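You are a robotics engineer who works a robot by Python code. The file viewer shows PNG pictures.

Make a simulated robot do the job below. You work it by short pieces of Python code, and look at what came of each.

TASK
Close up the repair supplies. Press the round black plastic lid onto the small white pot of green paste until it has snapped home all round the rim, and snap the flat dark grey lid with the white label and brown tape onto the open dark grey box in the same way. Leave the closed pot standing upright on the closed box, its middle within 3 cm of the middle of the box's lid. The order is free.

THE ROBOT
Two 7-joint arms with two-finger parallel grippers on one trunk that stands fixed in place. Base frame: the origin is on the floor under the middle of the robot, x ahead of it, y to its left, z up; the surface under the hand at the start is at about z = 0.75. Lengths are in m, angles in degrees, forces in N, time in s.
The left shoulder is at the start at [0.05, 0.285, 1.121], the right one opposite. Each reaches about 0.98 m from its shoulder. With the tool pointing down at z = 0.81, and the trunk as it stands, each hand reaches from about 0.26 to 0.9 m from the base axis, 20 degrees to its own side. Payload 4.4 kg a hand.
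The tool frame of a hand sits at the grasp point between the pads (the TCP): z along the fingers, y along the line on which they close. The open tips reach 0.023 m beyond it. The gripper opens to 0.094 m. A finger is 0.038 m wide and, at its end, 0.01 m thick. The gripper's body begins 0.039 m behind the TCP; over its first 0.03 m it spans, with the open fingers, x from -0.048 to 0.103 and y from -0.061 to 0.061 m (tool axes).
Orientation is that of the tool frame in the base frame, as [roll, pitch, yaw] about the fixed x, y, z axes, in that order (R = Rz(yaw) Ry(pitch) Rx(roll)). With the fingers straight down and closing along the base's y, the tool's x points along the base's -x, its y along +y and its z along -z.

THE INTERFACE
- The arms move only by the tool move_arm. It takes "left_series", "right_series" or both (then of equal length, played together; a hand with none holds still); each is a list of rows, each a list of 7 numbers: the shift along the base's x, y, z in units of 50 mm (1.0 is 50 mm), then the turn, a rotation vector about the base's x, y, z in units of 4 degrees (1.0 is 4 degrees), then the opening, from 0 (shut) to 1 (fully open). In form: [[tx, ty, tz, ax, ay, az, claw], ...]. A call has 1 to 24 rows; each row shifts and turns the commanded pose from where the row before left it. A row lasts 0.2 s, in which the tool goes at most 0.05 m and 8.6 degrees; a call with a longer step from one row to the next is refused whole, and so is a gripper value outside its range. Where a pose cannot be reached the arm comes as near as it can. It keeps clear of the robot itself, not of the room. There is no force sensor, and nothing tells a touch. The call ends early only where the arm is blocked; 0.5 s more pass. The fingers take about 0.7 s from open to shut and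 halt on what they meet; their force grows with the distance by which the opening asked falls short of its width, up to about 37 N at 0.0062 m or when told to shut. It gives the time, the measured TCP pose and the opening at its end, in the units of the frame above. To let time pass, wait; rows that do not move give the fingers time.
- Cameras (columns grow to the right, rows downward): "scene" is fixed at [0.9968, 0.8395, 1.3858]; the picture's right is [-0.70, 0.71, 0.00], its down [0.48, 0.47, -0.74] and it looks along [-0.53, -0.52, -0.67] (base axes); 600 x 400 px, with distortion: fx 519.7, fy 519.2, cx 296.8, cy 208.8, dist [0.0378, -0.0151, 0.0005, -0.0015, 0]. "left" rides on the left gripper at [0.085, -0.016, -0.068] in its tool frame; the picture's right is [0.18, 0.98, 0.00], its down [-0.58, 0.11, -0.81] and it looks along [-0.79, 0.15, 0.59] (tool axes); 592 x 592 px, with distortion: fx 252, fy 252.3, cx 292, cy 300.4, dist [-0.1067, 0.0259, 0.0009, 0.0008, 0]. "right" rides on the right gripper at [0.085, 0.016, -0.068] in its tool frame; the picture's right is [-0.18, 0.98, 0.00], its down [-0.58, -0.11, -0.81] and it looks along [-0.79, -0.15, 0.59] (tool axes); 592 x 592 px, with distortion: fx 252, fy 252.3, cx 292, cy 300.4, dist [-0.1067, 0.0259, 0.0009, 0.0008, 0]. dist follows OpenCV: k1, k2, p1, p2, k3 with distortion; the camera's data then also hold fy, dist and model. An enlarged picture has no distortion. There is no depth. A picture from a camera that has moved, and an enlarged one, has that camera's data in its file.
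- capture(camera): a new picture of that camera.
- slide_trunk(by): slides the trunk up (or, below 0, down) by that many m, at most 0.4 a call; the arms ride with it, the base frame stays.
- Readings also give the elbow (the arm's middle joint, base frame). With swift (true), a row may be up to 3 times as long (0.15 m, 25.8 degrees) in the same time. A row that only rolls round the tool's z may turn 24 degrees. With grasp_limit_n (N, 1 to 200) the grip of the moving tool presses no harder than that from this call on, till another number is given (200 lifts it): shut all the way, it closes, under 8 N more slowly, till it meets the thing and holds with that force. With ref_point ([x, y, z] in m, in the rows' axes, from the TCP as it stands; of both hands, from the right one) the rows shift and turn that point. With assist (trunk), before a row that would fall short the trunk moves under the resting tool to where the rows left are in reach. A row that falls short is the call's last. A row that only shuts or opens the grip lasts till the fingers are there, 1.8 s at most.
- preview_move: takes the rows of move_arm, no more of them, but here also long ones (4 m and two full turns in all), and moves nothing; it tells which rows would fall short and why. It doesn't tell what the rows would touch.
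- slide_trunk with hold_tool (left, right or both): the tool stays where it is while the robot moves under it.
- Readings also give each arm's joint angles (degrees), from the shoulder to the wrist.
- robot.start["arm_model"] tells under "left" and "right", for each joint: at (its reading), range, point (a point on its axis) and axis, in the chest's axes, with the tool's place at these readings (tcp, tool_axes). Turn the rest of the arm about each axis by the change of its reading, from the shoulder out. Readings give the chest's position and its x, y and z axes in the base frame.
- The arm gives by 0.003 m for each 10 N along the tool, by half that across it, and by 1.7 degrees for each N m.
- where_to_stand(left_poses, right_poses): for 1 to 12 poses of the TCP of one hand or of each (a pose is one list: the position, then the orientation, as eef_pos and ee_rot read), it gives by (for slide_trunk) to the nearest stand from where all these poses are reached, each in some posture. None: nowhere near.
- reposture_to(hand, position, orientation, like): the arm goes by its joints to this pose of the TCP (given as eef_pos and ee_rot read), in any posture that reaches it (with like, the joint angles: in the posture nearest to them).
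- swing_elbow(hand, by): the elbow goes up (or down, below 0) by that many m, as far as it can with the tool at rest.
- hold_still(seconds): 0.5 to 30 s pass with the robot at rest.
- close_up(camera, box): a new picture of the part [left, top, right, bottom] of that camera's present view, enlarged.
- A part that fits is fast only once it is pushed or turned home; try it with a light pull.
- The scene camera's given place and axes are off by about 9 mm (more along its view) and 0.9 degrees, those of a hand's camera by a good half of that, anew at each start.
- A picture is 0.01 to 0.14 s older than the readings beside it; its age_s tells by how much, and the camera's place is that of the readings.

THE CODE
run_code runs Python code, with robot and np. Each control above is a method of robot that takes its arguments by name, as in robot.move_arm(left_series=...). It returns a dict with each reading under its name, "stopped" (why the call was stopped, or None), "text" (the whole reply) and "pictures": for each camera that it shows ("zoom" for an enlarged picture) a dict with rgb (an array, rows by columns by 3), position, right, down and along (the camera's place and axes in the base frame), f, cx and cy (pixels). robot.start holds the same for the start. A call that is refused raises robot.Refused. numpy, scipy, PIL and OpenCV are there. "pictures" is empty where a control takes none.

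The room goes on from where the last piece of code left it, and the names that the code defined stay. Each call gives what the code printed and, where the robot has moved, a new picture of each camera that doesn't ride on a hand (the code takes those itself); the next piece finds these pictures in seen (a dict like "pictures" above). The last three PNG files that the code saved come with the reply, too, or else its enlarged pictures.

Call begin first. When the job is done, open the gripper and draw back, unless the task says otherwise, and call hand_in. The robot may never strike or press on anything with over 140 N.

Request:
begin()

```text
The code runs in /workdir/runs/start0.
time_s: 0.0
left_eef_pos: [0.3265, 0.5019, 1.0081]
left_ee_rot: [179.9, 0.1, 180.0]
left_grip_width: 0.0938
left_joint angles: [-23.4, 70.9, 43.0, 134.4, 89.8, -115.2, 33.6]
left_elbow: [0.0128, 0.6849, 0.9985]
right_eef_pos: [0.5874, 0.0574, 0.9921]
right_ee_rot: [180.0, 0.0, 179.9]
right_grip_width: 0.0941
right_joint angles: [89.7, 8.0, -85.1, 83.7, -90.8, 94.8, -104.3]
right_elbow: [0.4703, -0.3258, 1.1205]
trunk travel left (down, up): [-0.2, 0.363]
chest position: [-0.0009, -0.0005, 1.1209]
chest axes: [[1.0, -0.0002, 0.0], [0.0002, 1.0, 0.0], [0.0, 0.0, 1.0]]
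at 0 s; pictures: scene
```

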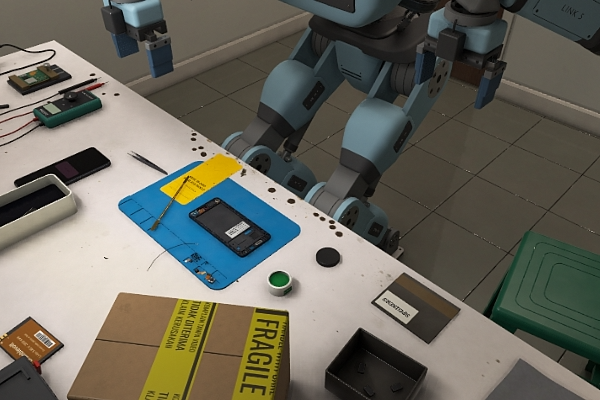

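```python
import cv2, json
from PIL import Image
def save(p,name):
    Image.fromarray(np.asarray(p['rgb']).astype(np.uint8)).save(name)
print(robot.start.keys())
print(robot.start['arm_model'])
r=robot.close_up(camera='scene',box=[250,230,480,400]); print(r['text']); save(r['pictures']['zoom'],'z.png')
print({k:v for k,v in r['pictures']['zoom'].items() if k!='rgb'})
for c in ['left','right']:
    r=robot.capture(camera=c); p=r['pictures'][c]; save(p,c+'.png'); print({k:v for k,v in p.items() if k!='rgb'})
```

```text
dict_keys(['stopped', 'text', 'time_s', 'left_eef_pos', 'left_ee_rot', 'left_grip_width', 'left_joint angles', 'left_elbow', 'right_eef_pos', 'right_ee_rot', 'right_grip_width', 'right_joint angles', 'right_elbow', 'trunk travel left (down, up)', 'chest position', 'chest axes', 'pictures', 'arm_model'])
{'left': {'at': [-23.43, 70.89, 43.05, 134.38, 89.76, -115.17, 33.6], 'range': [[-66.0, 170.0], [-23.0, 147.0], [-147.0, 147.0], [2.0, 144.0], [-164.0, 164.0], [-115.0, 115.0], [-172.0, 172.0]], 'point': [[0.05, 0.2094, 0.0], [0.05, 0.285, 0.0], [0.0336, 0.4041, -0.0378], [0.0139, 0.6863, -0.1201], [0.1214, 0.6388, -0.0658], [0.3264, 0.5025, 0.0499], [0.3264, 0.5025, -0.0051]], 'axis': [[0.0, -1.0, 0.0], [0.9176, 0.0, -0.3976], [0.1302, -0.9449, 0.3004], [0.3518, -0.2392, -0.905], [-0.7536, 0.5012, -0.4254], [-0.5538, -0.8326, 0.0002], [0.0, 0.0003, 1.0]], 'slides': [False, False, False, False, False, False, False], 'tcp': [0.3264, 0.5025, -0.1121], 'tool_axes': [[-1.0, 0.0005, 0.0], [0.0005, 1.0, -0.0003], [0.0, -0.0003, -1.0]]}, 'right': {'at': [89.68, 8.05, -85.07, 83.69, -90.85, 94.83, -104.33], 'range': [[-66.0, 170.0], [-23.0, 147.0], [-147.0, 147.0], [2.0, 144.0], [-164.0, 164.0], [-115.0, 115.0], [-172.0, 172.0]], 'point': [[0.05, -0.2094, 0.0], [0.05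, -0.285, 0.0], [0.1748, -0.3026, -0.0007], [0.4687, -0.3241, -0.0006], [0.5198, -0.2055, 0.0099], [0.5872, 0.0571, 0.0327], [0.5872, 0.0571, -0.0223]], 'axis': [[0.0, -1.0, 0.0], [-0.0056, 0.0, -1.0], [0.9901, -0.14, -0.0055], [-0.0065, -0.0851, 0.9963], [0.2478, 0.9652, 0.0841], [-0.9686, 0.2487, 0.0001], [-0.0001, -0.0002, -1.0]], 'slides': [False, False, False, False, False, False, False], 'tcp': [0.5871, 0.057, -0.1293], 'tool_axes': [[-1.0, 0.0013, 0.0001], [0.0013, 1.0, -0.0002], [-0.0001, -0.0002, -1.0]]}}
2.34 times; it has an f, cx and cy of its own
{'position': array([0.9968, 0.8395, 1.3858]), 'right': array([-0.7012,  0.713 ,  0.    ]), 'down': array([ 0.4771,  0.4692, -0.7431]), 'along': array([-0.5298, -0.521 , -0.6692]), 'f': 1215.3, 'cx': 141.0, 'cy': -49.4, 'age_s': 0.105}
{'position': array([0.2387, 0.4853, 1.0762]), 'right': array([-0.1831,  0.9831, -0.    ]), 'down': array([0.5818, 0.1084, 0.8061]), 'along': array([ 0.7924,  0.1476, -0.5919]), 'f': 252.0, 'cx': 292.0, 'cy': 300.4, 'fy': 252.3, 'dist': array([-0.1067,  0.0259,  0.0009,  0.0008,  0.    ]), 'model': 'radial', 'age_s': 0.101}
{'position': array([0.5016, 0.0722, 1.0607]), 'right': array([ 1.858e-01,  9.825e-01, -3.000e-04]), 'down': array([ 0.5829, -0.11  ,  0.805 ]), 'along': array([ 0.791 , -0.1498, -0.5932]), 'f': 252.0, 'cx': 292.0, 'cy': 300.4, 'fy': 252.3, 'dist': array([-0.1067,  0.0259,  0.0009,  0.0008,  0.    ]), 'model': 'radial', 'age_s': 0.101}
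at 0 s; pictures: z.png, left.png, right.png
```

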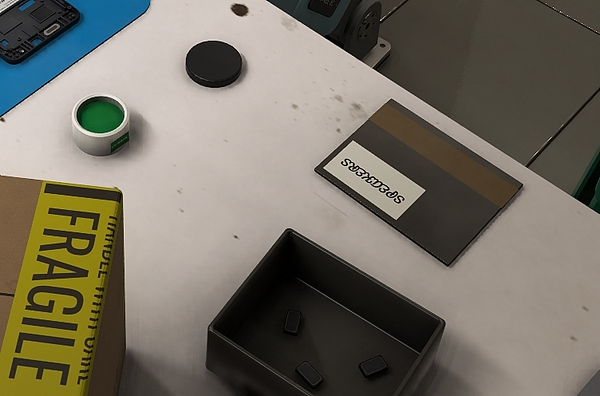

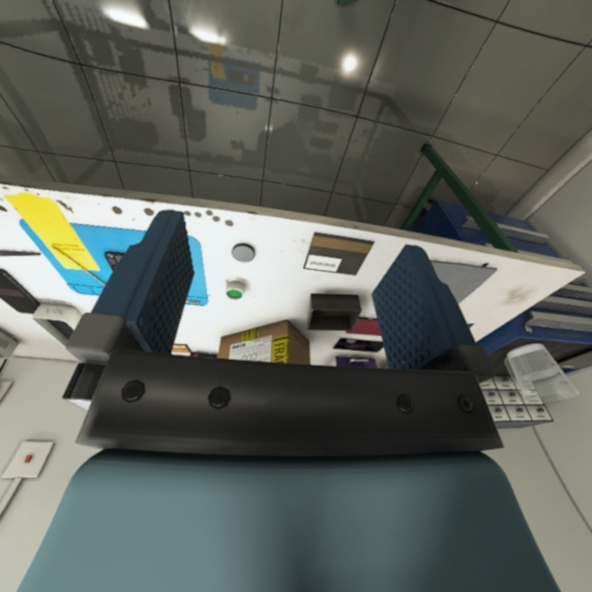

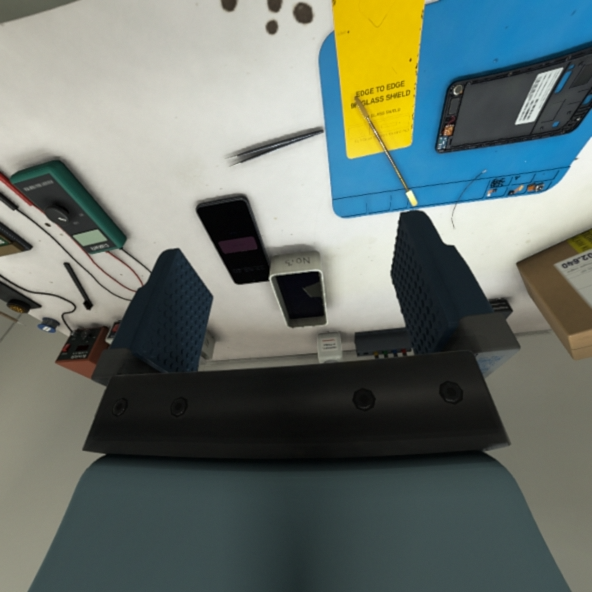

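```python
from scipy.spatial.transform import Rotation as Rot
def ray(p,u,v):
    f=p['f']; fy=p.get('fy',f)
    if 'dist' in p and p['dist'] is not None:
        K=np.array([[f,0,p['cx']],[0,fy,p['cy']],[0,0,1.]])
        xy=cv2.undistortPointsIter(np.array([[[u,v]]],float),K,np.array(p['dist'],float),None,None,(3,100,1e-10))[0,0]
    else: xy=np.array([(u-p['cx'])/f,(v-p['cy'])/fy])
    d=xy[0]*np.array(p['right'])+xy[1]*np.array(p['down'])+np.array(p['along'])
    return np.array(p['position']),d/np.linalg.norm(d)
def hit(p,u,v,z):
    o,d=ray(p,u,v); return o+d*(z-o[2])/d[2]
def proj(p,X):
    X=np.atleast_2d(X)-np.array(p['position'])
    c=np.stack([X@np.array(p['right']),X@np.array(p['down']),X@np.array(p['along'])],1)
    f=p['f']; fy=p.get('fy',f)
    K=np.array([[f,0,p['cx']],[0,fy,p['cy']],[0,0,1.]])
    d=np.array(p['dist'],float) if p.get('dist') is not None else np.zeros(5)
    return cv2.projectPoints(c,np.zeros(3),np.zeros(3),K,d)[0][:,0]
def tri(obs):
    A=np.zeros((3,3));b=np.zeros(3)
    for p,u,v in obs:
        o,d=ray(p,u,v); M=np.eye(3)-np.outer(d,d); A+=M;b+=M@o
    X=np.linalg.solve(A,b)
    return X,[np.round(proj(p,X)[0]-[u,v],1) for p,u,v in obs]
np.set_printoptions(precision=4,suppress=True)
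Z0=robot.close_up(camera='scene',box=[250,230,480,400])['pictures']['zoom']
L0=robot.capture(camera='left')['pictures']['left']
for n,u,v,z in [('lid',213,60,.76),('pot',100,114,.78),('flat a',391,98,.755),('flat b',523,184,.755),('flat c',449,265,.755),('flat d',315,169,.755),('box a',289,228,.80),('box b',445,321,.80),('box d',208,327,.80)]:
    print(n,hit(Z0,u,v,z))
print(tri([(Z0,213,60),(L0,243,252)]))
print(tri([(Z0,100,114),(L0,235,293)]))
print(tri([(Z0,391,98),(L0,314,233)]))
print(tri([(Z0,523,184),(L0,374,241)]))
print(tri([(Z0,449,265),(L0,356,275)]))
print(tri([(Z0,315,169),(L0,304,268)]))
r=robot.close_up(camera='left',box=[200,200,400,370]); save(r['pictures']['zoom'],'z.png')
r=robot.close_up(camera='scene',box=[255,235,355,305]); save(r['pictures']['zoom'],'z2.png')
r=robot.close_up(camera='scene',box=[365,265,465,350]); save(r['pictures']['zoom'],'z3.png')
```

```text
lid [0.5476 0.4684 0.76  ]
pot [0.6487 0.4599 0.78  ]
flat a [0.4849 0.5758 0.755 ]
flat b [0.4851 0.6789 0.755 ]
flat c [0.5691 0.6792 0.755 ]
flat d [0.569  0.5766 0.755 ]
box a [0.6432 0.6111 0.8   ]
box b [0.6307 0.7089 0.8   ]
box d [0.7228 0.6204 0.8   ]
(array([0.5439, 0.4607, 0.7547]), [array([-4.9, -3.2]), array([ 2.3, -0.8])])
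(array([0.6426, 0.4492, 0.7696]), [array([-4.3, -3.3]), array([ 1.7, -0.7])])
(array([0.4845, 0.5709, 0.7527]), [array([-5.8, -1.9]), array([ 2.6, -0.6])])
(array([0.4834, 0.6745, 0.7502]), [array([-6. , -0.7]), array([ 2.3, -0.3])])
(array([0.5683, 0.6754, 0.7515]), [array([-5.5, -1.2]), array([ 1.7, -0.2])])
(array([0.5677, 0.5722, 0.7518]), [array([-4.4, -1.8]), array([ 1.6, -0.4])])
at 0 s; pictures: z.png, z2.png, z3.png
```

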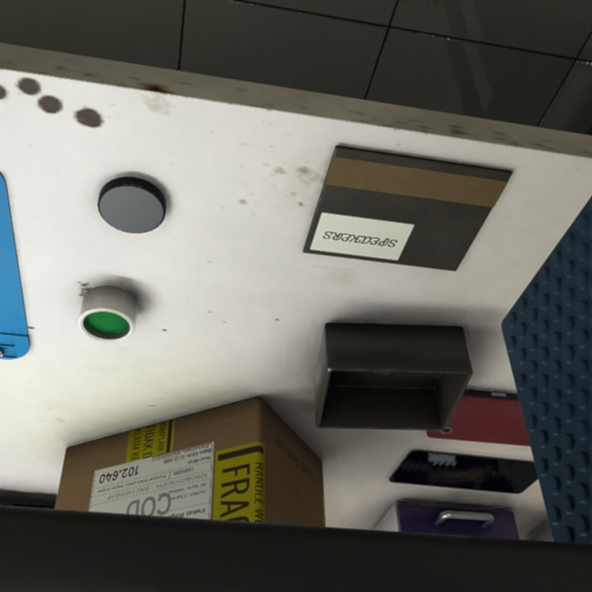

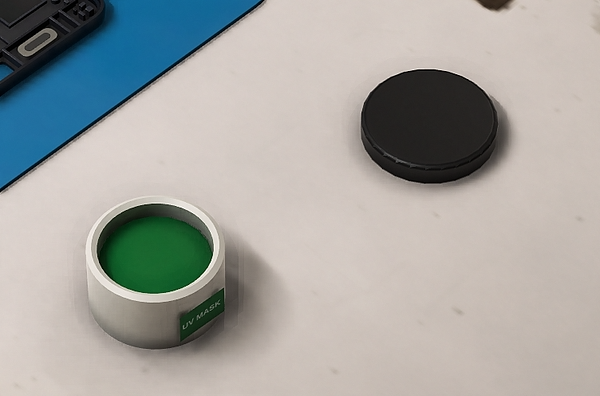

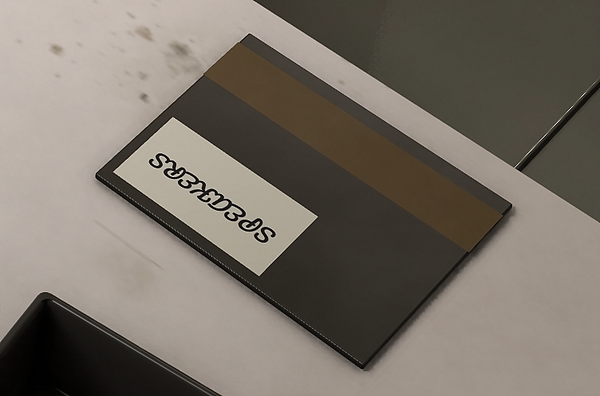

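```python
S={'r':robot.start}
def upd(r):
    if 'left_eef_pos' in r: S['r']=r
    return r
def pose(h='left'):
    r=S['r']; return np.array(r[h+'_eef_pos'],float),Rot.from_euler('xyz',r[h+'_ee_rot'],degrees=True)
def Rd(yaw=0,pitch=0,roll=0):
    # tool down, turned by yaw about z; pitch about base y, roll about base x before the yaw
    return Rot.from_euler('z',yaw,degrees=True)*Rot.from_euler('y',pitch,degrees=True)*Rot.from_euler('x',roll,degrees=True)*Rot.from_euler('xyz',[180,0,180],degrees=True)
G={'left':1.0,'right':1.0}
def rows_to(p,R=None,h='left',step=0.03,astep=6,g=None,n=None):
    p0,R0=pose(h)
    dp=np.array(p,float)-p0
    rv=(R*R0.inv()).as_rotvec(degrees=True) if R is not None else np.zeros(3)
    if n is None: n=int(max(1,np.ceil(np.linalg.norm(dp)/step),np.ceil(np.linalg.norm(rv)/astep)))
    if g is None: g=G[h]
    return [list(dp/n/0.05)+list(rv/n/4)+[g] for i in range(n)]
def st(h='left'):
    r=S['r']; print(h,'t',r['time_s'],r[h+'_eef_pos'],r[h+'_ee_rot'],'w',r[h+'_grip_width'],'q',r[h+'_joint angles'],'stopped',r.get('stopped'))
def go(p,R=None,h='left',step=0.03,astep=6,g=None,quiet=False,**kw):
    rows=rows_to(p,R,h,step,astep,g)
    if g is not None: G[h]=g
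    while rows:
        r=upd(robot.move_arm(**{h+'_series':rows[:24]},**kw)); rows=rows[24:]
        if r['stopped']: print('STOP',r['text']); break
    if not quiet: st(h)
    return r
def prev(p,R=None,h='left'):
    print(robot.preview_move(**{h+'_series':rows_to(p,R,h)[:24]})['text'])
def cap(name,h='left'):
    p=robot.capture(camera=h)['pictures'][h]; p['tcp']=pose(h); P[name]=p; save(p,name+'.png'); return p
def zoom(name,box,c='left'):
    p=robot.close_up(camera=c,box=[int(b) for b in box])['pictures']['zoom']; p['tcp']=pose(c) if c!='scene' else None; P[name]=p; save(p,name+'.png'); return p
P={}
prev([0.58,0.56,0.95],Rd())
print(robot.where_to_stand(left_poses=[[0.68,0.66,0.80,180,0,180],[0.526,0.623,0.77,180,0,180],[0.544,0.461,0.77,180,0,180],[0.643,0.449,0.78,180,0,180],[0.68,0.66,0.92,180,0,180]])['text'])
```

```text
every row is in reach
by: 0.0
at 0 s; pictures: scene
```

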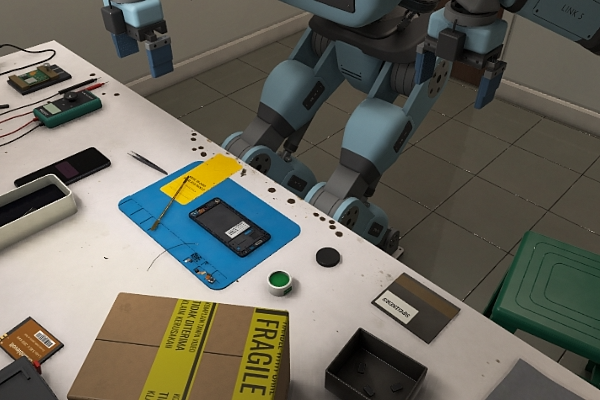

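```python
go([0.50,0.54,0.95],Rd()); cap('a1')
go([0.62,0.56,0.93],Rd()); cap('a2')
```

```text
left t 1.9 [0.4996, 0.5417, 0.953] [179.9, 0.0, 179.9] w 0.0938 q [-37.7, 105.5, 28.1, 107.4, 98.8, -76.5, 24.7] stopped None
left t 3.4 [0.6215, 0.5573, 0.9295] [-180.0, 0.0, 179.9] w 0.0938 q [-56.1, 123.1, 34.3, 84.4, 112.0, -67.1, 14.0] stopped None
at 3 s; pictures: scene, a1.png, a2.png
```

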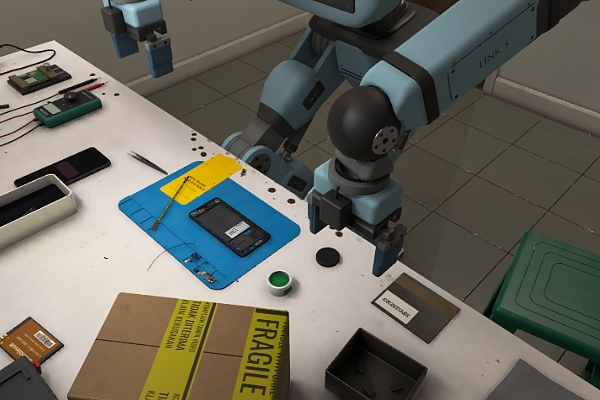

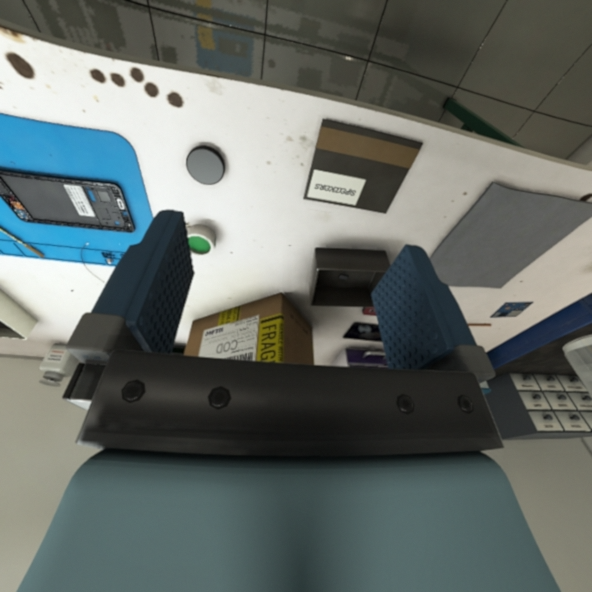

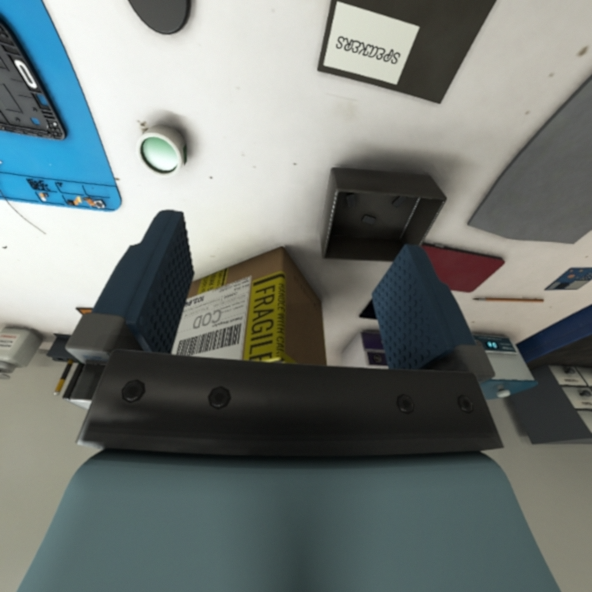

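```python
r=upd(robot.hold_still(seconds=1)); st(); print(r['left_elbow'], r['chest position'])
cap('a2')
zoom('a2box',[300,140,470,290])
zoom('a2pot',[110,90,220,200])
zoom('a2lid',[300,0,500,130])
```

```text
left t 4.4 [0.6209, 0.5586, 0.9291] [179.9, 0.1, 180.0] w 0.0938 q [-56.0, 123.0, 34.3, 84.6, 111.9, -67.1, 14.1] stopped None
[0.2573, 0.6304, 1.2391] [-0.0009, -0.0005, 1.1205]
at 4 s; pictures: scene, a2box.png, a2pot.png, a2lid.png
```

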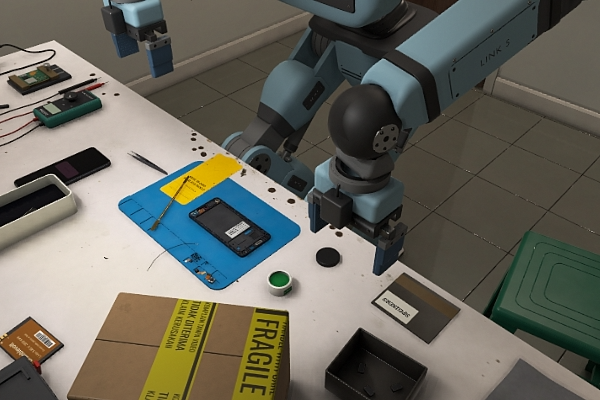

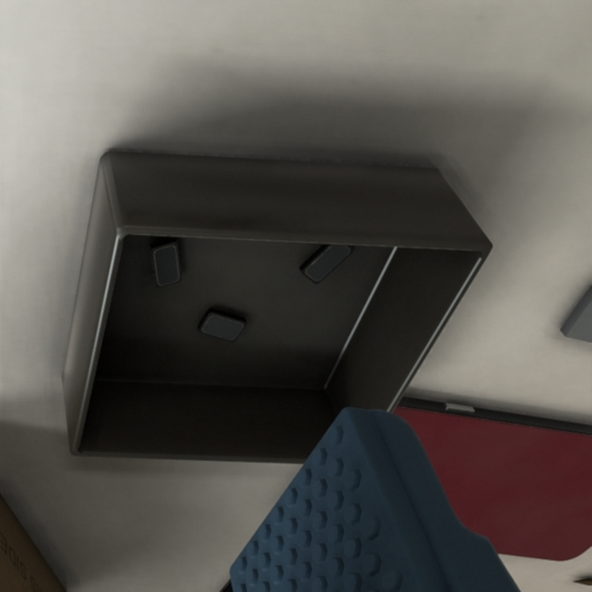

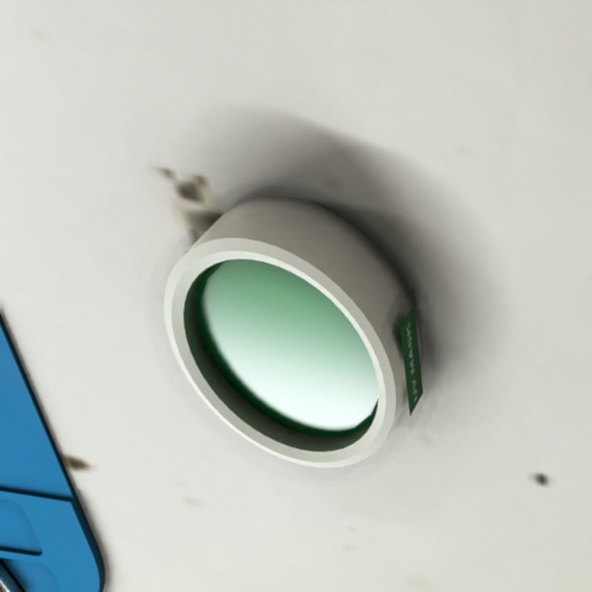

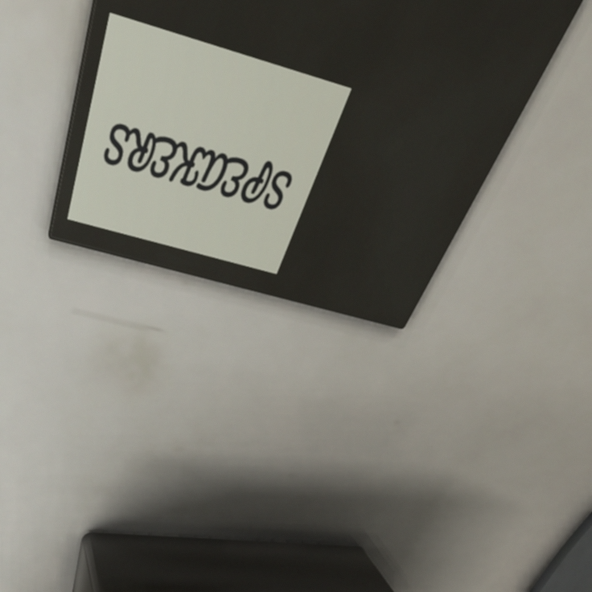

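```python
def settle(t=0.8):
    return upd(robot.hold_still(seconds=t))
def goto(p,R=None,h='left',tol=0.0007,it=2,**kw):
    r=go(p,R,h,quiet=True,**kw)
    if r['stopped']: st(h); return r
    r=settle()
    for i in range(it):
        p0,R0=pose(h)
        e=np.linalg.norm(p0-p); ea=0 if R is None else np.degrees((R*R0.inv()).magnitude())
        if e<tol and ea<0.25: break
        go(p,R,h,quiet=True); r=settle()
    st(h); return r
def zoomat(name,X,half=0.03,c='left',minpx=50):
    p=robot.capture(camera=c)['pictures'][c]
    if c=='scene' and p.get('dist') is None: p['dist']=[0.0378,-0.0151,0.0005,-0.0015,0]
    X=np.array(X,float); uv=proj(p,X)[0]
    d=np.linalg.norm(X-p['position']); s=max(minpx,half/d*p['f'])
    H,W=p['rgb'].shape[:2]
    s=min(s,min(H,W)/2)
    u=np.clip(uv[0],s,W-s); v=np.clip(uv[1],s,H-s)
    return zoom(name,[u-s,v-s,u+s,v+s],c)
def edge_pts(img,a,b,n=40,w=8,lo=0.12,hi=0.88,sign=0):
    from scipy.ndimage import map_coordinates,gaussian_filter1d
    a=np.array(a,float);b=np.array(b,float);t=(b-a)/np.linalg.norm(b-a);nn=np.array([-t[1],t[0]])
    out=[];s=np.arange(-w,w+.01,0.25)
    for k in np.linspace(lo,hi,n):
        c=a+(b-a)*k; pts=c+s[:,None]*nn
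        v=map_coordinates(img,[pts[:,1],pts[:,0]],order=1,mode='nearest'); g=gaussian_filter1d(v,3,order=1)
        g=np.abs(g) if sign==0 else g*sign
        i=np.argmax(g); out.append(pts[i])
    return np.array(out)
def fitline(pts):
    vx,vy,x,y=cv2.fitLine(pts.astype(np.float32),cv2.DIST_HUBER,0,0.01,0.01)[:,0]
    return np.cross([x,y,1],[x+vx,y+vy,1])
def refquad(img,q,w=8):
    for it in range(2):
        L=[fitline(edge_pts(img,q[i],q[(i+1)%4],w=w if it==0 else 3)) for i in range(4)]
        q=np.array([(lambda c:c[:2]/c[2])(np.cross(L[i-1],L[i])) for i in range(4)])
    return q
def gray(p): return np.asarray(p['rgb']).astype(float).mean(2)
q=refquad(gray(P['a2lid']),np.array([[110,13],[351,89],[277,273],[67,219]]));print(q)
LAB=np.array([hit(P['a2lid'],u,v,0.754) for u,v in q]);print(LAB)
OBS=[(P['a2lid'],q)]
def labview(name):
    p=zoomat(name,LAB.mean(0),half=0.065)
    q0=proj(p,LAB); q=refquad(gray(p),q0,w=22); print(name,(q-q0).round(1).tolist()); OBS.append((p,q))
    im=np.array(p['rgb']).astype(np.uint8).copy(); cv2.polylines(im,[q.round().astype(np.int32)],True,(255,0,0),1); Image.fromarray(im).save(name+'.png')
goto([0.56,0.60,0.90],Rd()); labview('b1'); cap('b1f')
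goto([0.55,0.60,0.87],Rd(yaw=40)); labview('b2')
```

```text
[[109.2811  11.8396]
 [351.2072  87.9584]
 [276.2882 273.8125]
 [ 66.6831 218.6795]]
[[0.5312 0.5693 0.754 ]
 [0.5311 0.628  0.754 ]
 [0.5635 0.6281 0.754 ]
 [0.5638 0.5693 0.754 ]]
left t 8.6 [0.5597, 0.5997, 0.9008] [179.7, -0.2, -180.0] w 0.0938 q [-49.5, 114.6, 26.7, 91.2, 106.5, -65.5, 13.2] stopped None
b1 [[-1.0, 12.9], [0.8, 11.5], [0.3, 10.8], [-0.6, 11.9]]
left t 13.9 [0.5512, 0.5992, 0.8704] [179.9, 0.1, -140.0] w 0.0938 q [-49.8, 115.3, 22.3, 92.2, 107.3, -60.3, 53.1] stopped None
b2 [[-19.0, 11.8], [-14.9, 9.0], [-14.0, 8.9], [-17.0, 11.0]]
at 14 s; pictures: scene, b1.png, b1f.png, b2.png
```

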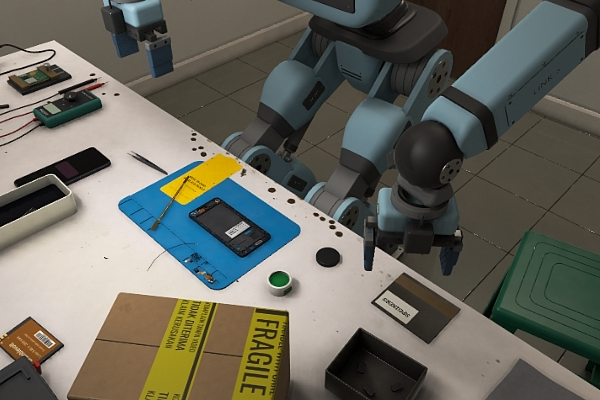

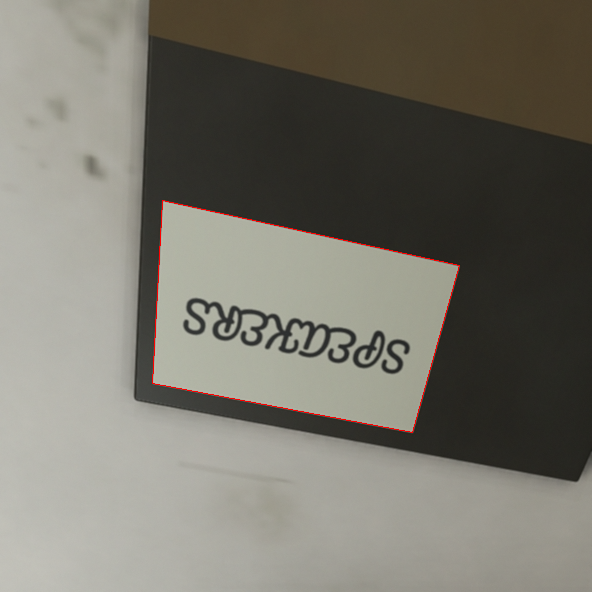

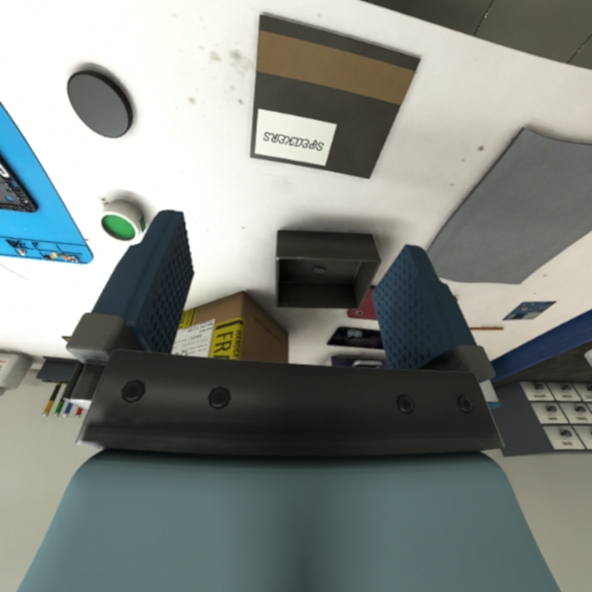

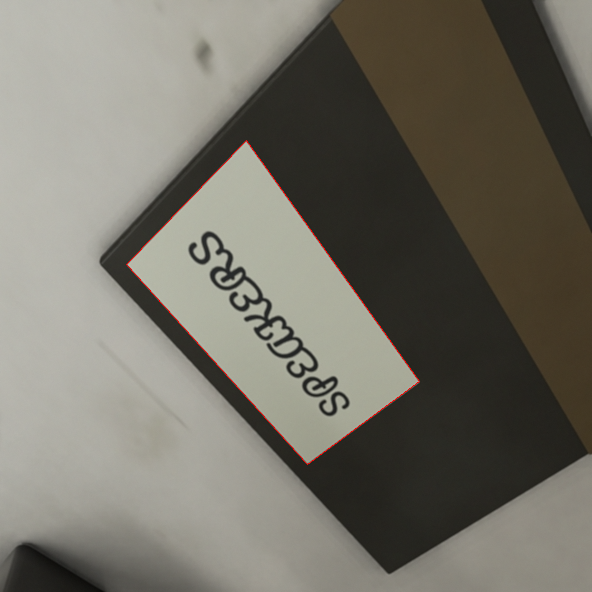

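```python
from scipy.optimize import least_squares
CAL=np.zeros(6)
def corr(p,c=None):
    c=CAL if c is None else c
    M=np.stack([p['right'],p['down'],p['along']],1)
    M2=M@Rot.from_rotvec(c[3:]).as_matrix()
    q=dict(p); q['position']=np.array(p['position'])+M@c[:3]; q['right'],q['down'],q['along']=M2.T
    return q
def ba():
    global CAL,LAB
    def f(x):
        c=x[:6];X=x[6:].reshape(4,3);res=[]
        for p,q in OBS:
            pc=corr(p,c); d=np.linalg.norm(X.mean(0)-pc['position'])
            res+=list(((proj(pc,X)-q)/p['f']*d/0.0005).ravel())
        res+=list(c[:3]/0.004)+list(c[3:]/0.008)+list((X[:,2]-X[:,2].mean())/0.0001)
        return np.array(res)
    s=least_squares(f,np.r_[CAL,LAB.ravel()],x_scale=0.001)
    CAL=s.x[:6];LAB=s.x[6:].reshape(4,3)
    cov=np.linalg.inv(s.jac.T@s.jac)
    print('CAL mm',CAL[:3]*1000,'deg',np.degrees(CAL[3:]),'sd',np.sqrt(np.diag(cov))[:9]*1000)
    print(LAB); print('res mm',(s.fun[:8*len(OBS)].reshape(-1,4,2).mean(1)*0.5).round(2).tolist())
def labview(name):
    p=zoomat(name,LAB.mean(0),half=0.065)
    q0=proj(corr(p),LAB); q=refquad(gray(p),q0,w=12); print(name,(q-q0).round(1).tolist()); OBS.append((p,q))
    im=np.array(p['rgb']).astype(np.uint8).copy(); cv2.polylines(im,[q.round().astype(np.int32)],True,(255,0,0),1); Image.fromarray(im).save(name+'.png')
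def gs(p,R=None,h='left',**kw):
    r=go(p,R,h,quiet=True,**kw)
    if not r['stopped']: r=settle(1.0)
    st(h); return r
ba()
gs([0.55,0.60,0.87],Rd(yaw=90)); labview('b3'); ba()
gs([0.55,0.60,0.87],Rd(yaw=-45)); labview('b4'); ba()
gs([0.55,0.60,0.87],Rd(yaw=-90)); labview('b5'); ba()
```

```text
CAL mm [0.2956 2.7122 3.4771] deg [-0.1408 -0.2818  0.7654] sd [1.5208 3.327  2.6524 6.2558 5.9383 4.0108 0.5317 0.5028 4.1382]
[[0.5361 0.5717 0.7594]
 [0.5367 0.6296 0.7594]
 [0.5686 0.6293 0.7594]
 [0.568  0.5714 0.7594]]
res mm [[0.08, 0.08], [-0.12, -0.11], [0.02, 0.01]]
left t 17.0 [0.5497, 0.6018, 0.8709] [-179.5, 0.0, -90.0] w 0.0938 q [-47.2, 117.7, 17.1, 92.5, 110.2, -57.1, 102.0] stopped None
b3 [[10.0, 4.5], [13.2, 5.1], [-6.8, 1.6], [-9.1, 0.4]]
CAL mm [0.1797 3.5028 4.0912] deg [ 0.1704 -0.2002  0.7406] sd [1.2548 3.3011 2.5806 5.5618 5.5655 3.3224 0.2679 0.2663 4.1171]
[[0.5356 0.5717 0.7603]
 [0.536  0.6293 0.7603]
 [0.5683 0.6291 0.7603]
 [0.568  0.5713 0.7603]]
res mm [[0.14, 0.13], [-0.32, 0.02], [0.16, 0.15], [-0.11, -0.23]]
left t 23.1 [0.549, 0.5979, 0.8708] [179.7, 0.0, 134.9] w 0.0938 q [-52.6, 112.7, 27.7, 92.7, 103.6, -63.0, -30.5] stopped None
b4 [[5.1, 2.7], [5.7, 5.0], [3.3, 2.0], [3.1, 0.2]]
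CAL mm [-1.1336  3.1912  2.9872] deg [-0.1943 -0.0516  0.9805] sd [1.0676 3.2838 2.5116 5.0045 5.2272 2.4488 0.2078 0.2127 4.0269]
[[0.5361 0.5716 0.7613]
 [0.5365 0.6292 0.7613]
 [0.5688 0.629  0.7613]
 [0.5683 0.5712 0.7613]]
res mm [[0.16, 0.09], [-0.16, 0.29], [0.21, 0.34], [-0.07, -0.51], [-0.3, -0.14]]
left t 26.1 [0.549, 0.6014, 0.8698] [-179.7, -0.2, 90.2] w 0.0938 q [-53.3, 113.1, 27.7, 91.9, 104.2, -62.9, -75.9] stopped None
b5 [[-6.2, 2.1], [-8.9, 5.8], [-12.4, 5.3], [-8.9, 1.8]]
CAL mm [0.2441 5.3578 1.4229] deg [-0.0639 -0.2077  0.6769] sd [1.0376 3.2536 2.4929 4.7932 5.1624 2.305  0.1904 0.1978 4.0026]
[[0.5356 0.5715 0.7639]
 [0.5359 0.629  0.7639]
 [0.568  0.6288 0.7639]
 [0.5678 0.5711 0.7638]]
res mm [[0.21, 0.1], [-0.43, 0.13], [0.17, 0.29], [0.16, -0.04], [-1.27, -0.08], [1.0, -0.32]]
at 26 s; pictures: scene, b3.png, b4.png, b5.png
```

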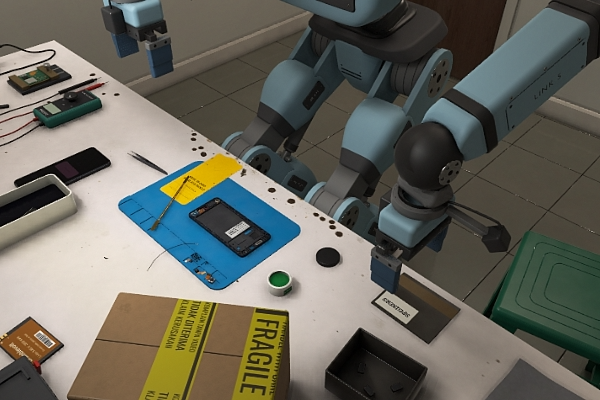

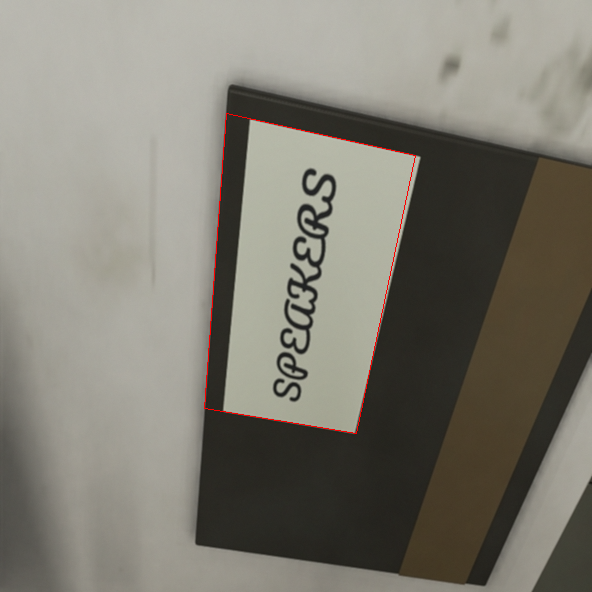

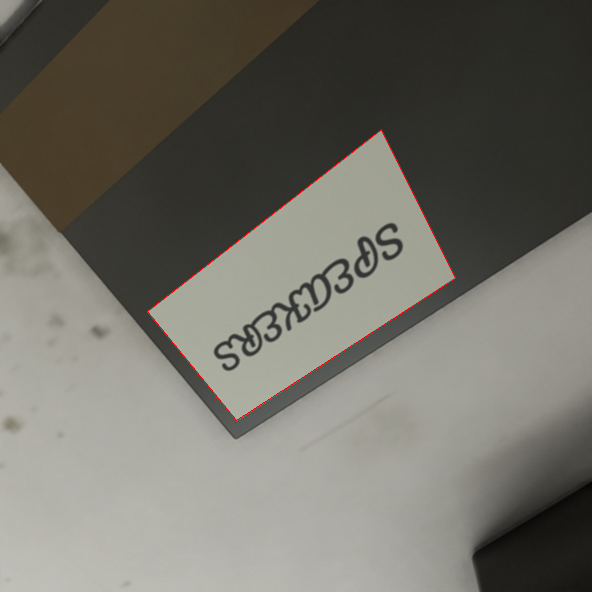

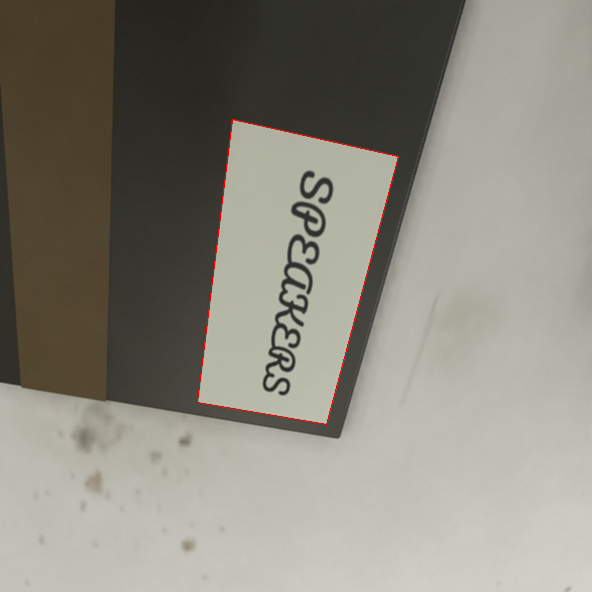

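```python
p=OBS[3][0]; OBS[3]=(p,refquad(gray(p),np.array([[420,156],[357,433],[223,410],[250,120]]),w=5)); print(OBS[3][1]); ba()
def refquad(img,q,w=8,sign=0):
    for it in range(2):
        L=[fitline(edge_pts(img,q[i],q[(i+1)%4],w=w if it==0 else 3,sign=sign)) for i in range(4)]
        q=np.array([(lambda c:c[:2]/c[2])(np.cross(L[i-1],L[i])) for i in range(4)])
    return q
def labview(name):
    p=zoomat(name,LAB.mean(0),half=0.065)
    q0=proj(corr(p),LAB); q=refquad(gray(p),q0,w=20,sign=1); print(name,(q-q0).round(1).tolist()); OBS.append((p,q))
    im=np.array(p['rgb']).astype(np.uint8).copy(); cv2.polylines(im,[q.round().astype(np.int32)],True,(255,0,0),1); Image.fromarray(im).save(name+'.png')
gs([0.55,0.60,0.88],Rd(yaw=0))
gs([0.55,0.60,0.88],Rd(yaw=0,pitch=30)); labview('b6'); ba(); cap('b6f')
```

```text
[[420.1377 156.2065]
 [354.4225 433.1659]
 [222.4624 411.0133]
 [249.5127 118.7057]]
CAL mm [-0.7192  2.4309  1.9599] deg [-0.1516 -0.1854  0.8687] sd [1.0427 3.256  2.4933 4.7847 5.1602 2.299  0.1925 0.1992 4.0047]
[[0.5349 0.571  0.76  ]
 [0.5354 0.6291 0.7601]
 [0.5673 0.6288 0.7601]
 [0.5668 0.5707 0.7601]]
res mm [[0.09, 0.08], [0.01, -0.14], [1.31, 0.05], [-0.97, -0.13], [-1.28, -0.13], [0.82, 0.27]]
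left t 30.4 [0.5515, 0.6013, 0.8783] [179.8, -0.2, -179.9] w 0.0938 q [-48.3, 116.7, 20.3, 92.1, 108.8, -59.9, 12.8] stopped None
left t 32.7 [0.5504, 0.5992, 0.8808] [-180.0, -29.9, -180.0] w 0.0938 q [-60.7, 129.0, 23.0, 76.7, 125.2, -85.5, 3.5] stopped None
b6 [[-4.3, 21.0], [-6.6, 20.0], [-6.3, 18.5], [-4.1, 19.5]]
CAL mm [-1.1981 -4.8054  7.5923] deg [-0.1284  0.0084  0.8432] sd [0.8922 1.1155 0.6683 4.5325 4.1066 2.2112 0.1757 0.1902 0.9439]
[[0.535  0.571  0.7512]
 [0.5353 0.629  0.7512]
 [0.5672 0.6288 0.7512]
 [0.5669 0.5708 0.7512]]
res mm [[0.19, 0.16], [-0.16, -0.15], [1.22, 0.02], [-0.99, -0.16], [-1.39, -0.15], [0.8, 0.31], [0.29, -0.05]]
at 33 s; pictures: scene, b6.png, b6f.png
```

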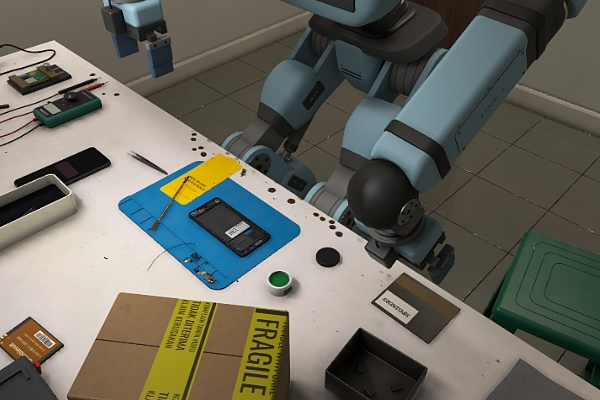

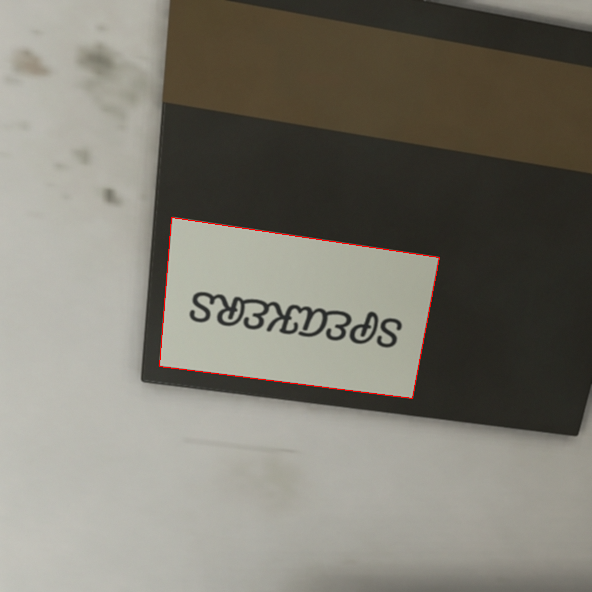

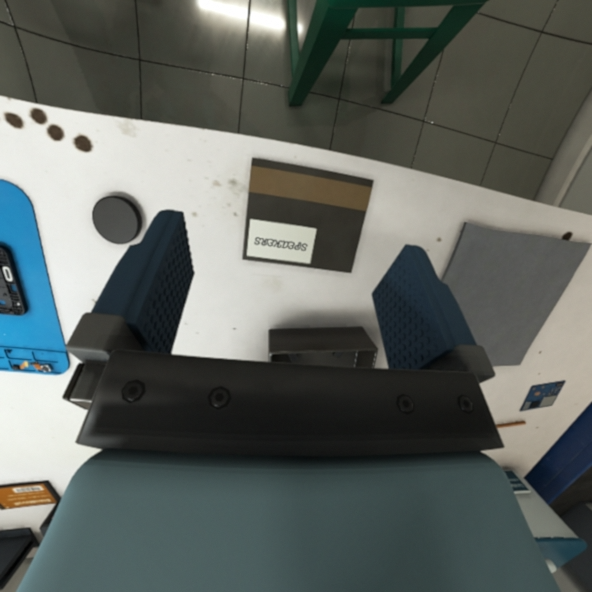

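```python
gs([0.54,0.60,0.86],Rd(yaw=0,pitch=10,roll=25)); labview('b7')
gs([0.54,0.60,0.86],Rd(yaw=0,pitch=10,roll=-25)); labview('b8')
gs([0.53,0.60,0.85],Rd(yaw=0,pitch=-20)); labview('b9'); ba()
for p,q in OBS:
    t,R=p['tcp']; M=np.stack([p['right'],p['down'],p['along']],1)
    print(R.inv().apply(p['position']-t), (R.as_matrix().T@M).ravel())
```

```text
left t 35.3 [0.539, 0.5991, 0.8606] [155.1, -9.8, 179.8] w 0.0938 q [-51.1, 131.9, 10.9, 95.7, 96.1, -63.1, 28.6] stopped None
b7 [[2.7, -5.1], [2.6, -4.0], [2.5, -2.8], [2.4, -3.8]]
left t 38.5 [0.5395, 0.6002, 0.8597] [-155.3, -10.2, 179.9] w 0.0938 q [-60.3, 113.7, 29.7, 80.3, 135.7, -71.6, -6.1] stopped None
b8 [[-8.5, -1.2], [-9.1, -1.0], [-8.1, 0.0], [-7.6, -0.2]]
left t 41.3 [0.5308, 0.6001, 0.8498] [-179.6, 20.0, 180.0] w 0.0938 q [-40.6, 103.3, 15.2, 102.8, 86.4, -43.6, 23.2] stopped None
b9 [[-1.4, 8.1], [-4.5, 7.5], [-3.0, 6.2], [-0.9, 6.1]]
CAL mm [-1.0555 -2.2198  7.3837] deg [0.1318 0.0959 0.6998] sd [0.6926 0.7999 0.6207 3.8628 3.3058 1.7043 0.1512 0.1669 0.5503]
[[0.5352 0.5711 0.7543]
 [0.5355 0.6287 0.7543]
 [0.5672 0.6286 0.7543]
 [0.5669 0.571  0.7543]]
res mm [[0.55, 0.26], [-0.34, 0.01], [0.92, 0.12], [-1.3, -0.19], [-1.55, 0.07], [0.69, 0.48], [0.04, -0.89], [0.16, 0.62], [0.61, -0.14], [0.1, -0.45]]
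[ 0.0863 -0.0179 -0.0672] [ 0.1827 -0.5844 -0.7907  0.9831  0.1097  0.1462  0.0013 -0.804   0.5946]
[ 0.0856 -0.0172 -0.0687] [ 0.1843 -0.5829 -0.7915  0.9829  0.1095  0.1482  0.0002 -0.8051  0.5931]
[ 0.0862 -0.0155 -0.0684] [ 0.1837 -0.5836 -0.791   0.983   0.1096  0.1475  0.0007 -0.8046  0.5937]
[ 0.0872 -0.0135 -0.0688] [ 0.1837 -0.5817 -0.7924  0.983   0.1067  0.1496 -0.0026 -0.8064  0.5913]
[ 0.086  -0.0158 -0.0679] [ 0.1818 -0.583  -0.7918  0.9833  0.1092  0.1454  0.0017 -0.805   0.5933]
[ 0.0841 -0.0172 -0.0676] [ 0.1841 -0.5828 -0.7915  0.983   0.1099  0.1477  0.0009 -0.8052  0.5931]
[ 0.0861 -0.0179 -0.0692] [ 0.1845 -0.5807 -0.793   0.9828  0.1089  0.1489 -0.     -0.8068  0.5909]
[ 0.0871 -0.0179 -0.0684] [ 0.1845 -0.5798 -0.7935  0.9829  0.1093  0.1486  0.0005 -0.8073  0.5902]
[ 0.0858 -0.018  -0.0676] [ 0.1833 -0.5805 -0.7934  0.983   0.1078  0.1482 -0.0004 -0.8071  0.5903]
[ 0.0857 -0.0176 -0.0693] [ 0.184  -0.5809 -0.7929  0.9829  0.1081  0.1488 -0.0007 -0.8068  0.5908]
at 41 s; pictures: scene, b7.png, b8.png, b9.png
```

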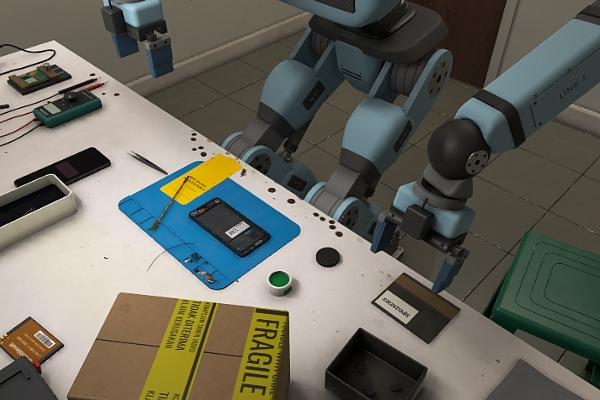

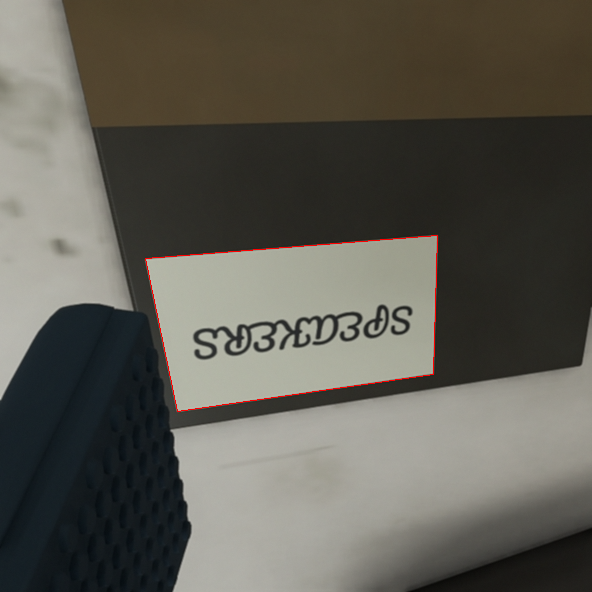

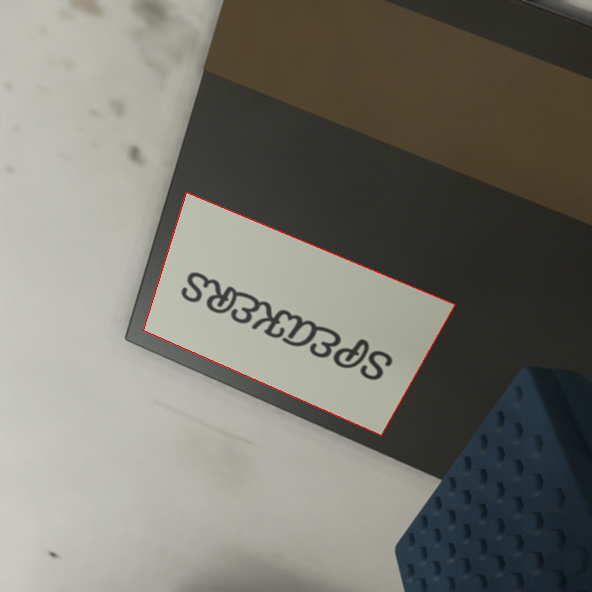

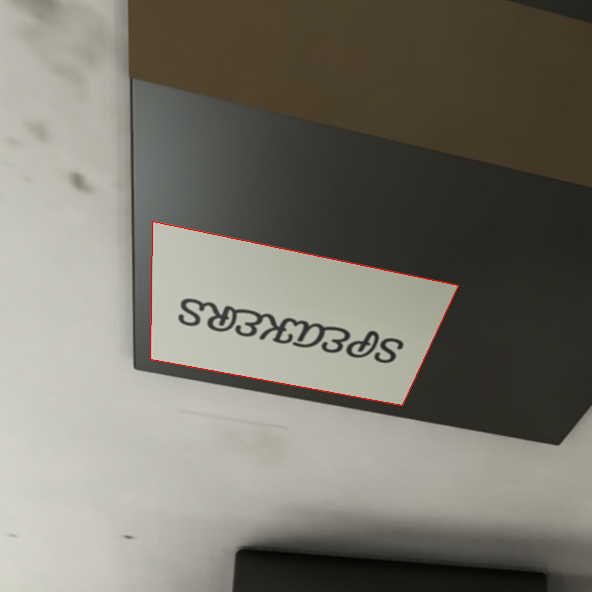

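```python
Mt=np.array([[0.1831,-0.5818,-0.7924],[0.9831,0.1084,0.1476],[0,-0.8061,0.5919]]); Mt=Rot.from_matrix(Mt).as_matrix(); ct=np.array([0.0855,-0.016,-0.068])
def fromtcp(p):
    t,R=p['tcp']; q=dict(p); q['position']=t+R.apply(ct); q['right'],q['down'],q['along']=(R.as_matrix()@Mt).T; return q
OBS_cam=list(OBS)
OBS=[(fromtcp(p),q) for p,q in OBS_cam]; ba()
OBS=OBS_cam; ba()
for p,q in OBS:
    print((p['position']-fromtcp(p)['position'])*1000, p['position'])
r=robot.capture(camera='left'); print(r['text']); print({k:v for k,v in r.items() if k not in('pictures','text')}); print(S['r']['text'])
print(r['pictures']['left']['position'])
```

```text
CAL mm [ 1.6107 -2.2267  5.6137] deg [-0.0744 -0.4635  0.1304] sd [0.7048 0.807  0.6222 3.8408 3.3082 1.6971 0.1516 0.1678 0.5536]
[[0.5363 0.5722 0.753 ]
 [0.5364 0.6302 0.753 ]
 [0.5685 0.6301 0.753 ]
 [0.5685 0.572  0.753 ]]
res mm [[-0.72, -0.37], [0.04, 0.94], [1.41, 0.54], [0.88, -0.35], [0.19, -1.26], [0.55, -0.46], [-0.4, 0.13], [-0.59, -0.34], [-0.78, 0.72], [-0.46, 0.59]]
CAL mm [-1.0555 -2.2198  7.3837] deg [0.1318 0.0959 0.6998] sd [0.6926 0.7999 0.6207 3.8628 3.3058 1.7043 0.1512 0.1669 0.5503]
[[0.5352 0.5711 0.7543]
 [0.5355 0.6287 0.7543]
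 [0.5672 0.6286 0.7543]
 [0.5669 0.571  0.7543]]
res mm [[0.55, 0.26], [-0.34, 0.01], [0.92, 0.12], [-1.3, -0.19], [-1.55, 0.07], [0.69, 0.48], [0.04, -0.89], [0.16, 0.62], [0.61, -0.14], [0.1, -0.45]]
[-0.7815 -1.8813 -0.8226] [0.5345 0.5406 0.9961]
[-0.1376 -1.2442  0.6867] [0.4743 0.5821 0.9697]
[-0.8733 -0.1179  0.3774] [0.4951 0.5317 0.9386]
[-2.506 -1.7    0.763] [0.5626 0.5146 0.9398]
[-0.2625  0.4821 -0.1153] [0.4768 0.6474 0.9386]
[-1.1587 -1.4067 -0.3809] [0.5319 0.6852 0.9378]
[ 0.0225 -1.9     1.3303] [0.5102 0.5813 0.9837]
[-1.6492 -1.9186 -0.1936] [0.4623 0.5543 0.9291]
[-0.1996 -2.0045  0.5769] [0.4673 0.6122 0.9428]
[-0.6613 -1.5751  1.1402] [0.4265 0.583  0.8857]
taken
{'stopped': None, 'taken': ''}
time_s: 41.3
left_eef_pos: [0.5308, 0.6001, 0.8498]
left_ee_rot: [-179.6, 20.0, 180.0]
left_grip_width: 0.0938
left_joint angles: [-40.6, 103.3, 15.2, 102.8, 86.4, -43.6, 23.2]
left_elbow: [0.1288, 0.6964, 1.1848]
right_eef_pos: [0.5874, 0.0574, 0.9921]
right_ee_rot: [180.0, 0.0, 179.9]
right_grip_width: 0.0941
right_joint angles: [89.7, 8.1, -85.1, 83.7, -90.8, 94.8, -104.3]
right_elbow: [0.469, -0.323, 1.1199]
trunk travel left (down, up): [-0.2, 0.363]
chest position: [0.0005, -0.0, 1.1208]
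chest axes: [[1.0, 0.0, 0.0], [0.0, 1.0, 0.0], [0.0, 0.0, 1.0]]
[0.4265 0.583  0.8857]
at 41 s; pictures: none, as the robot has not moved
```

```python
def avgp(p):
    a=fromtcp(p); q=dict(p); q['position']=(np.array(p['position'])+a['position'])/2
    M=(np.stack([p['right'],p['down'],p['along']],1)+np.stack([a['right'],a['down'],a['along']],1))/2
    q['right'],q['down'],q['along']=Rot.from_matrix(M).as_matrix().T; return q
OBS=[(avgp(p),q) for p,q in OBS_cam]; ba()
def C(name): return corr(avgp(P[name]))
names=['a2lid','b1','b2','b3','b4','b5','b6','b7','b8','b9']
REG={}
for n,(p,q) in zip(names,OBS):
    pc=corr(p)
    def f(x):
        return np.r_[(proj(corr(pc,x),LAB)-q).ravel()/0.5, x[:3]/0.0006, x[3:]/0.002]
    s=least_squares(f,np.zeros(6),x_scale=0.001); REG[n]=corr(pc,s.x)
sp={'b8':(135,155),'b7':(62,246),'b9':(78,181),'b6':(110,196),'b1':(92,166),'b2':(203,54),'b3':(450,66),'b4':(99,332),'b5':(184,440)}
print(tri([(REG[n],*sp[n]) for n in sp]))
cd={'b1':(134,399),'b2':(99,262),'b3':(229,85),'b4':(236,439),'b5':(340,438),'b6':(141,381),'b8':(125,339),'b9':(134,369)}
print(tri([(REG[n],*cd[n]) for n in cd]))
cd={'b1':(578,481),'b2':(389,573),'b3':(196,544),'b6':(578,435),'b7':(582,365),'b9':(559,445),'a2lid':(403,328)}
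print(tri([(REG[n],*cd[n]) for n in cd]))
gs([0.53,0.60,0.88],Rd(yaw=0,pitch=0))
zoomat('c1',[0.526,0.623,0.753],0.085)
zoomat('c2',[0.545,0.461,0.755],0.035)
zoomat('c3',[0.68,0.66,0.78],0.08)
```

```text
CAL mm [ 0.2795 -2.2792  6.4561] deg [ 0.0128 -0.1857  0.4141] sd [0.6989 0.8037 0.6212 3.8508 3.3069 1.7008 0.1514 0.1673 0.5519]
[[0.5358 0.5716 0.7536]
 [0.5359 0.6295 0.7536]
 [0.5679 0.6294 0.7536]
 [0.5677 0.5715 0.7536]]
res mm [[-0.09, -0.06], [-0.14, 0.46], [1.16, 0.33], [-0.21, -0.27], [-0.68, -0.6], [0.63, 0.01], [-0.18, -0.38], [-0.22, 0.15], [-0.08, 0.3], [-0.17, 0.07]]
(array([0.5338, 0.5585, 0.7507]), [array([ 0.3, -1. ]), array([-0.5,  0.8]), array([0.8, 0.7]), array([ 0. , -0.1]), array([0.6, 0.3]), array([ 0.1, -0.5]), array([0. , 0.1]), array([-0.3, -0.7]), array([0.8, 0.7])])
(array([0.572 , 0.5678, 0.7529]), [array([0.4, 0.4]), array([-0.9,  0.2]), array([-1.3,  1.9]), array([-0.6, -0. ]), array([-0.7, -0.1]), array([-0.2,  0.2]), array([-0.3, -0.3]), array([ 0. , -0.9])])
(array([0.572 , 0.6708, 0.7531]), [array([-0.6, -0.1]), array([0.1, 0.7]), array([0. , 0.1]), array([-0.4,  0.3]), array([-0.5, -0.2]), array([ 0.2, -0.4]), array([ 0.6, -0. ])])
left t 43.5 [0.5297, 0.6009, 0.8798] [179.8, 0.4, 179.9] w 0.0938 q [-44.0, 113.0, 18.1, 96.2, 105.1, -60.9, 14.6] stopped None
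at 43 s; pictures: scene, c1.png, c2.png, c3.png
```

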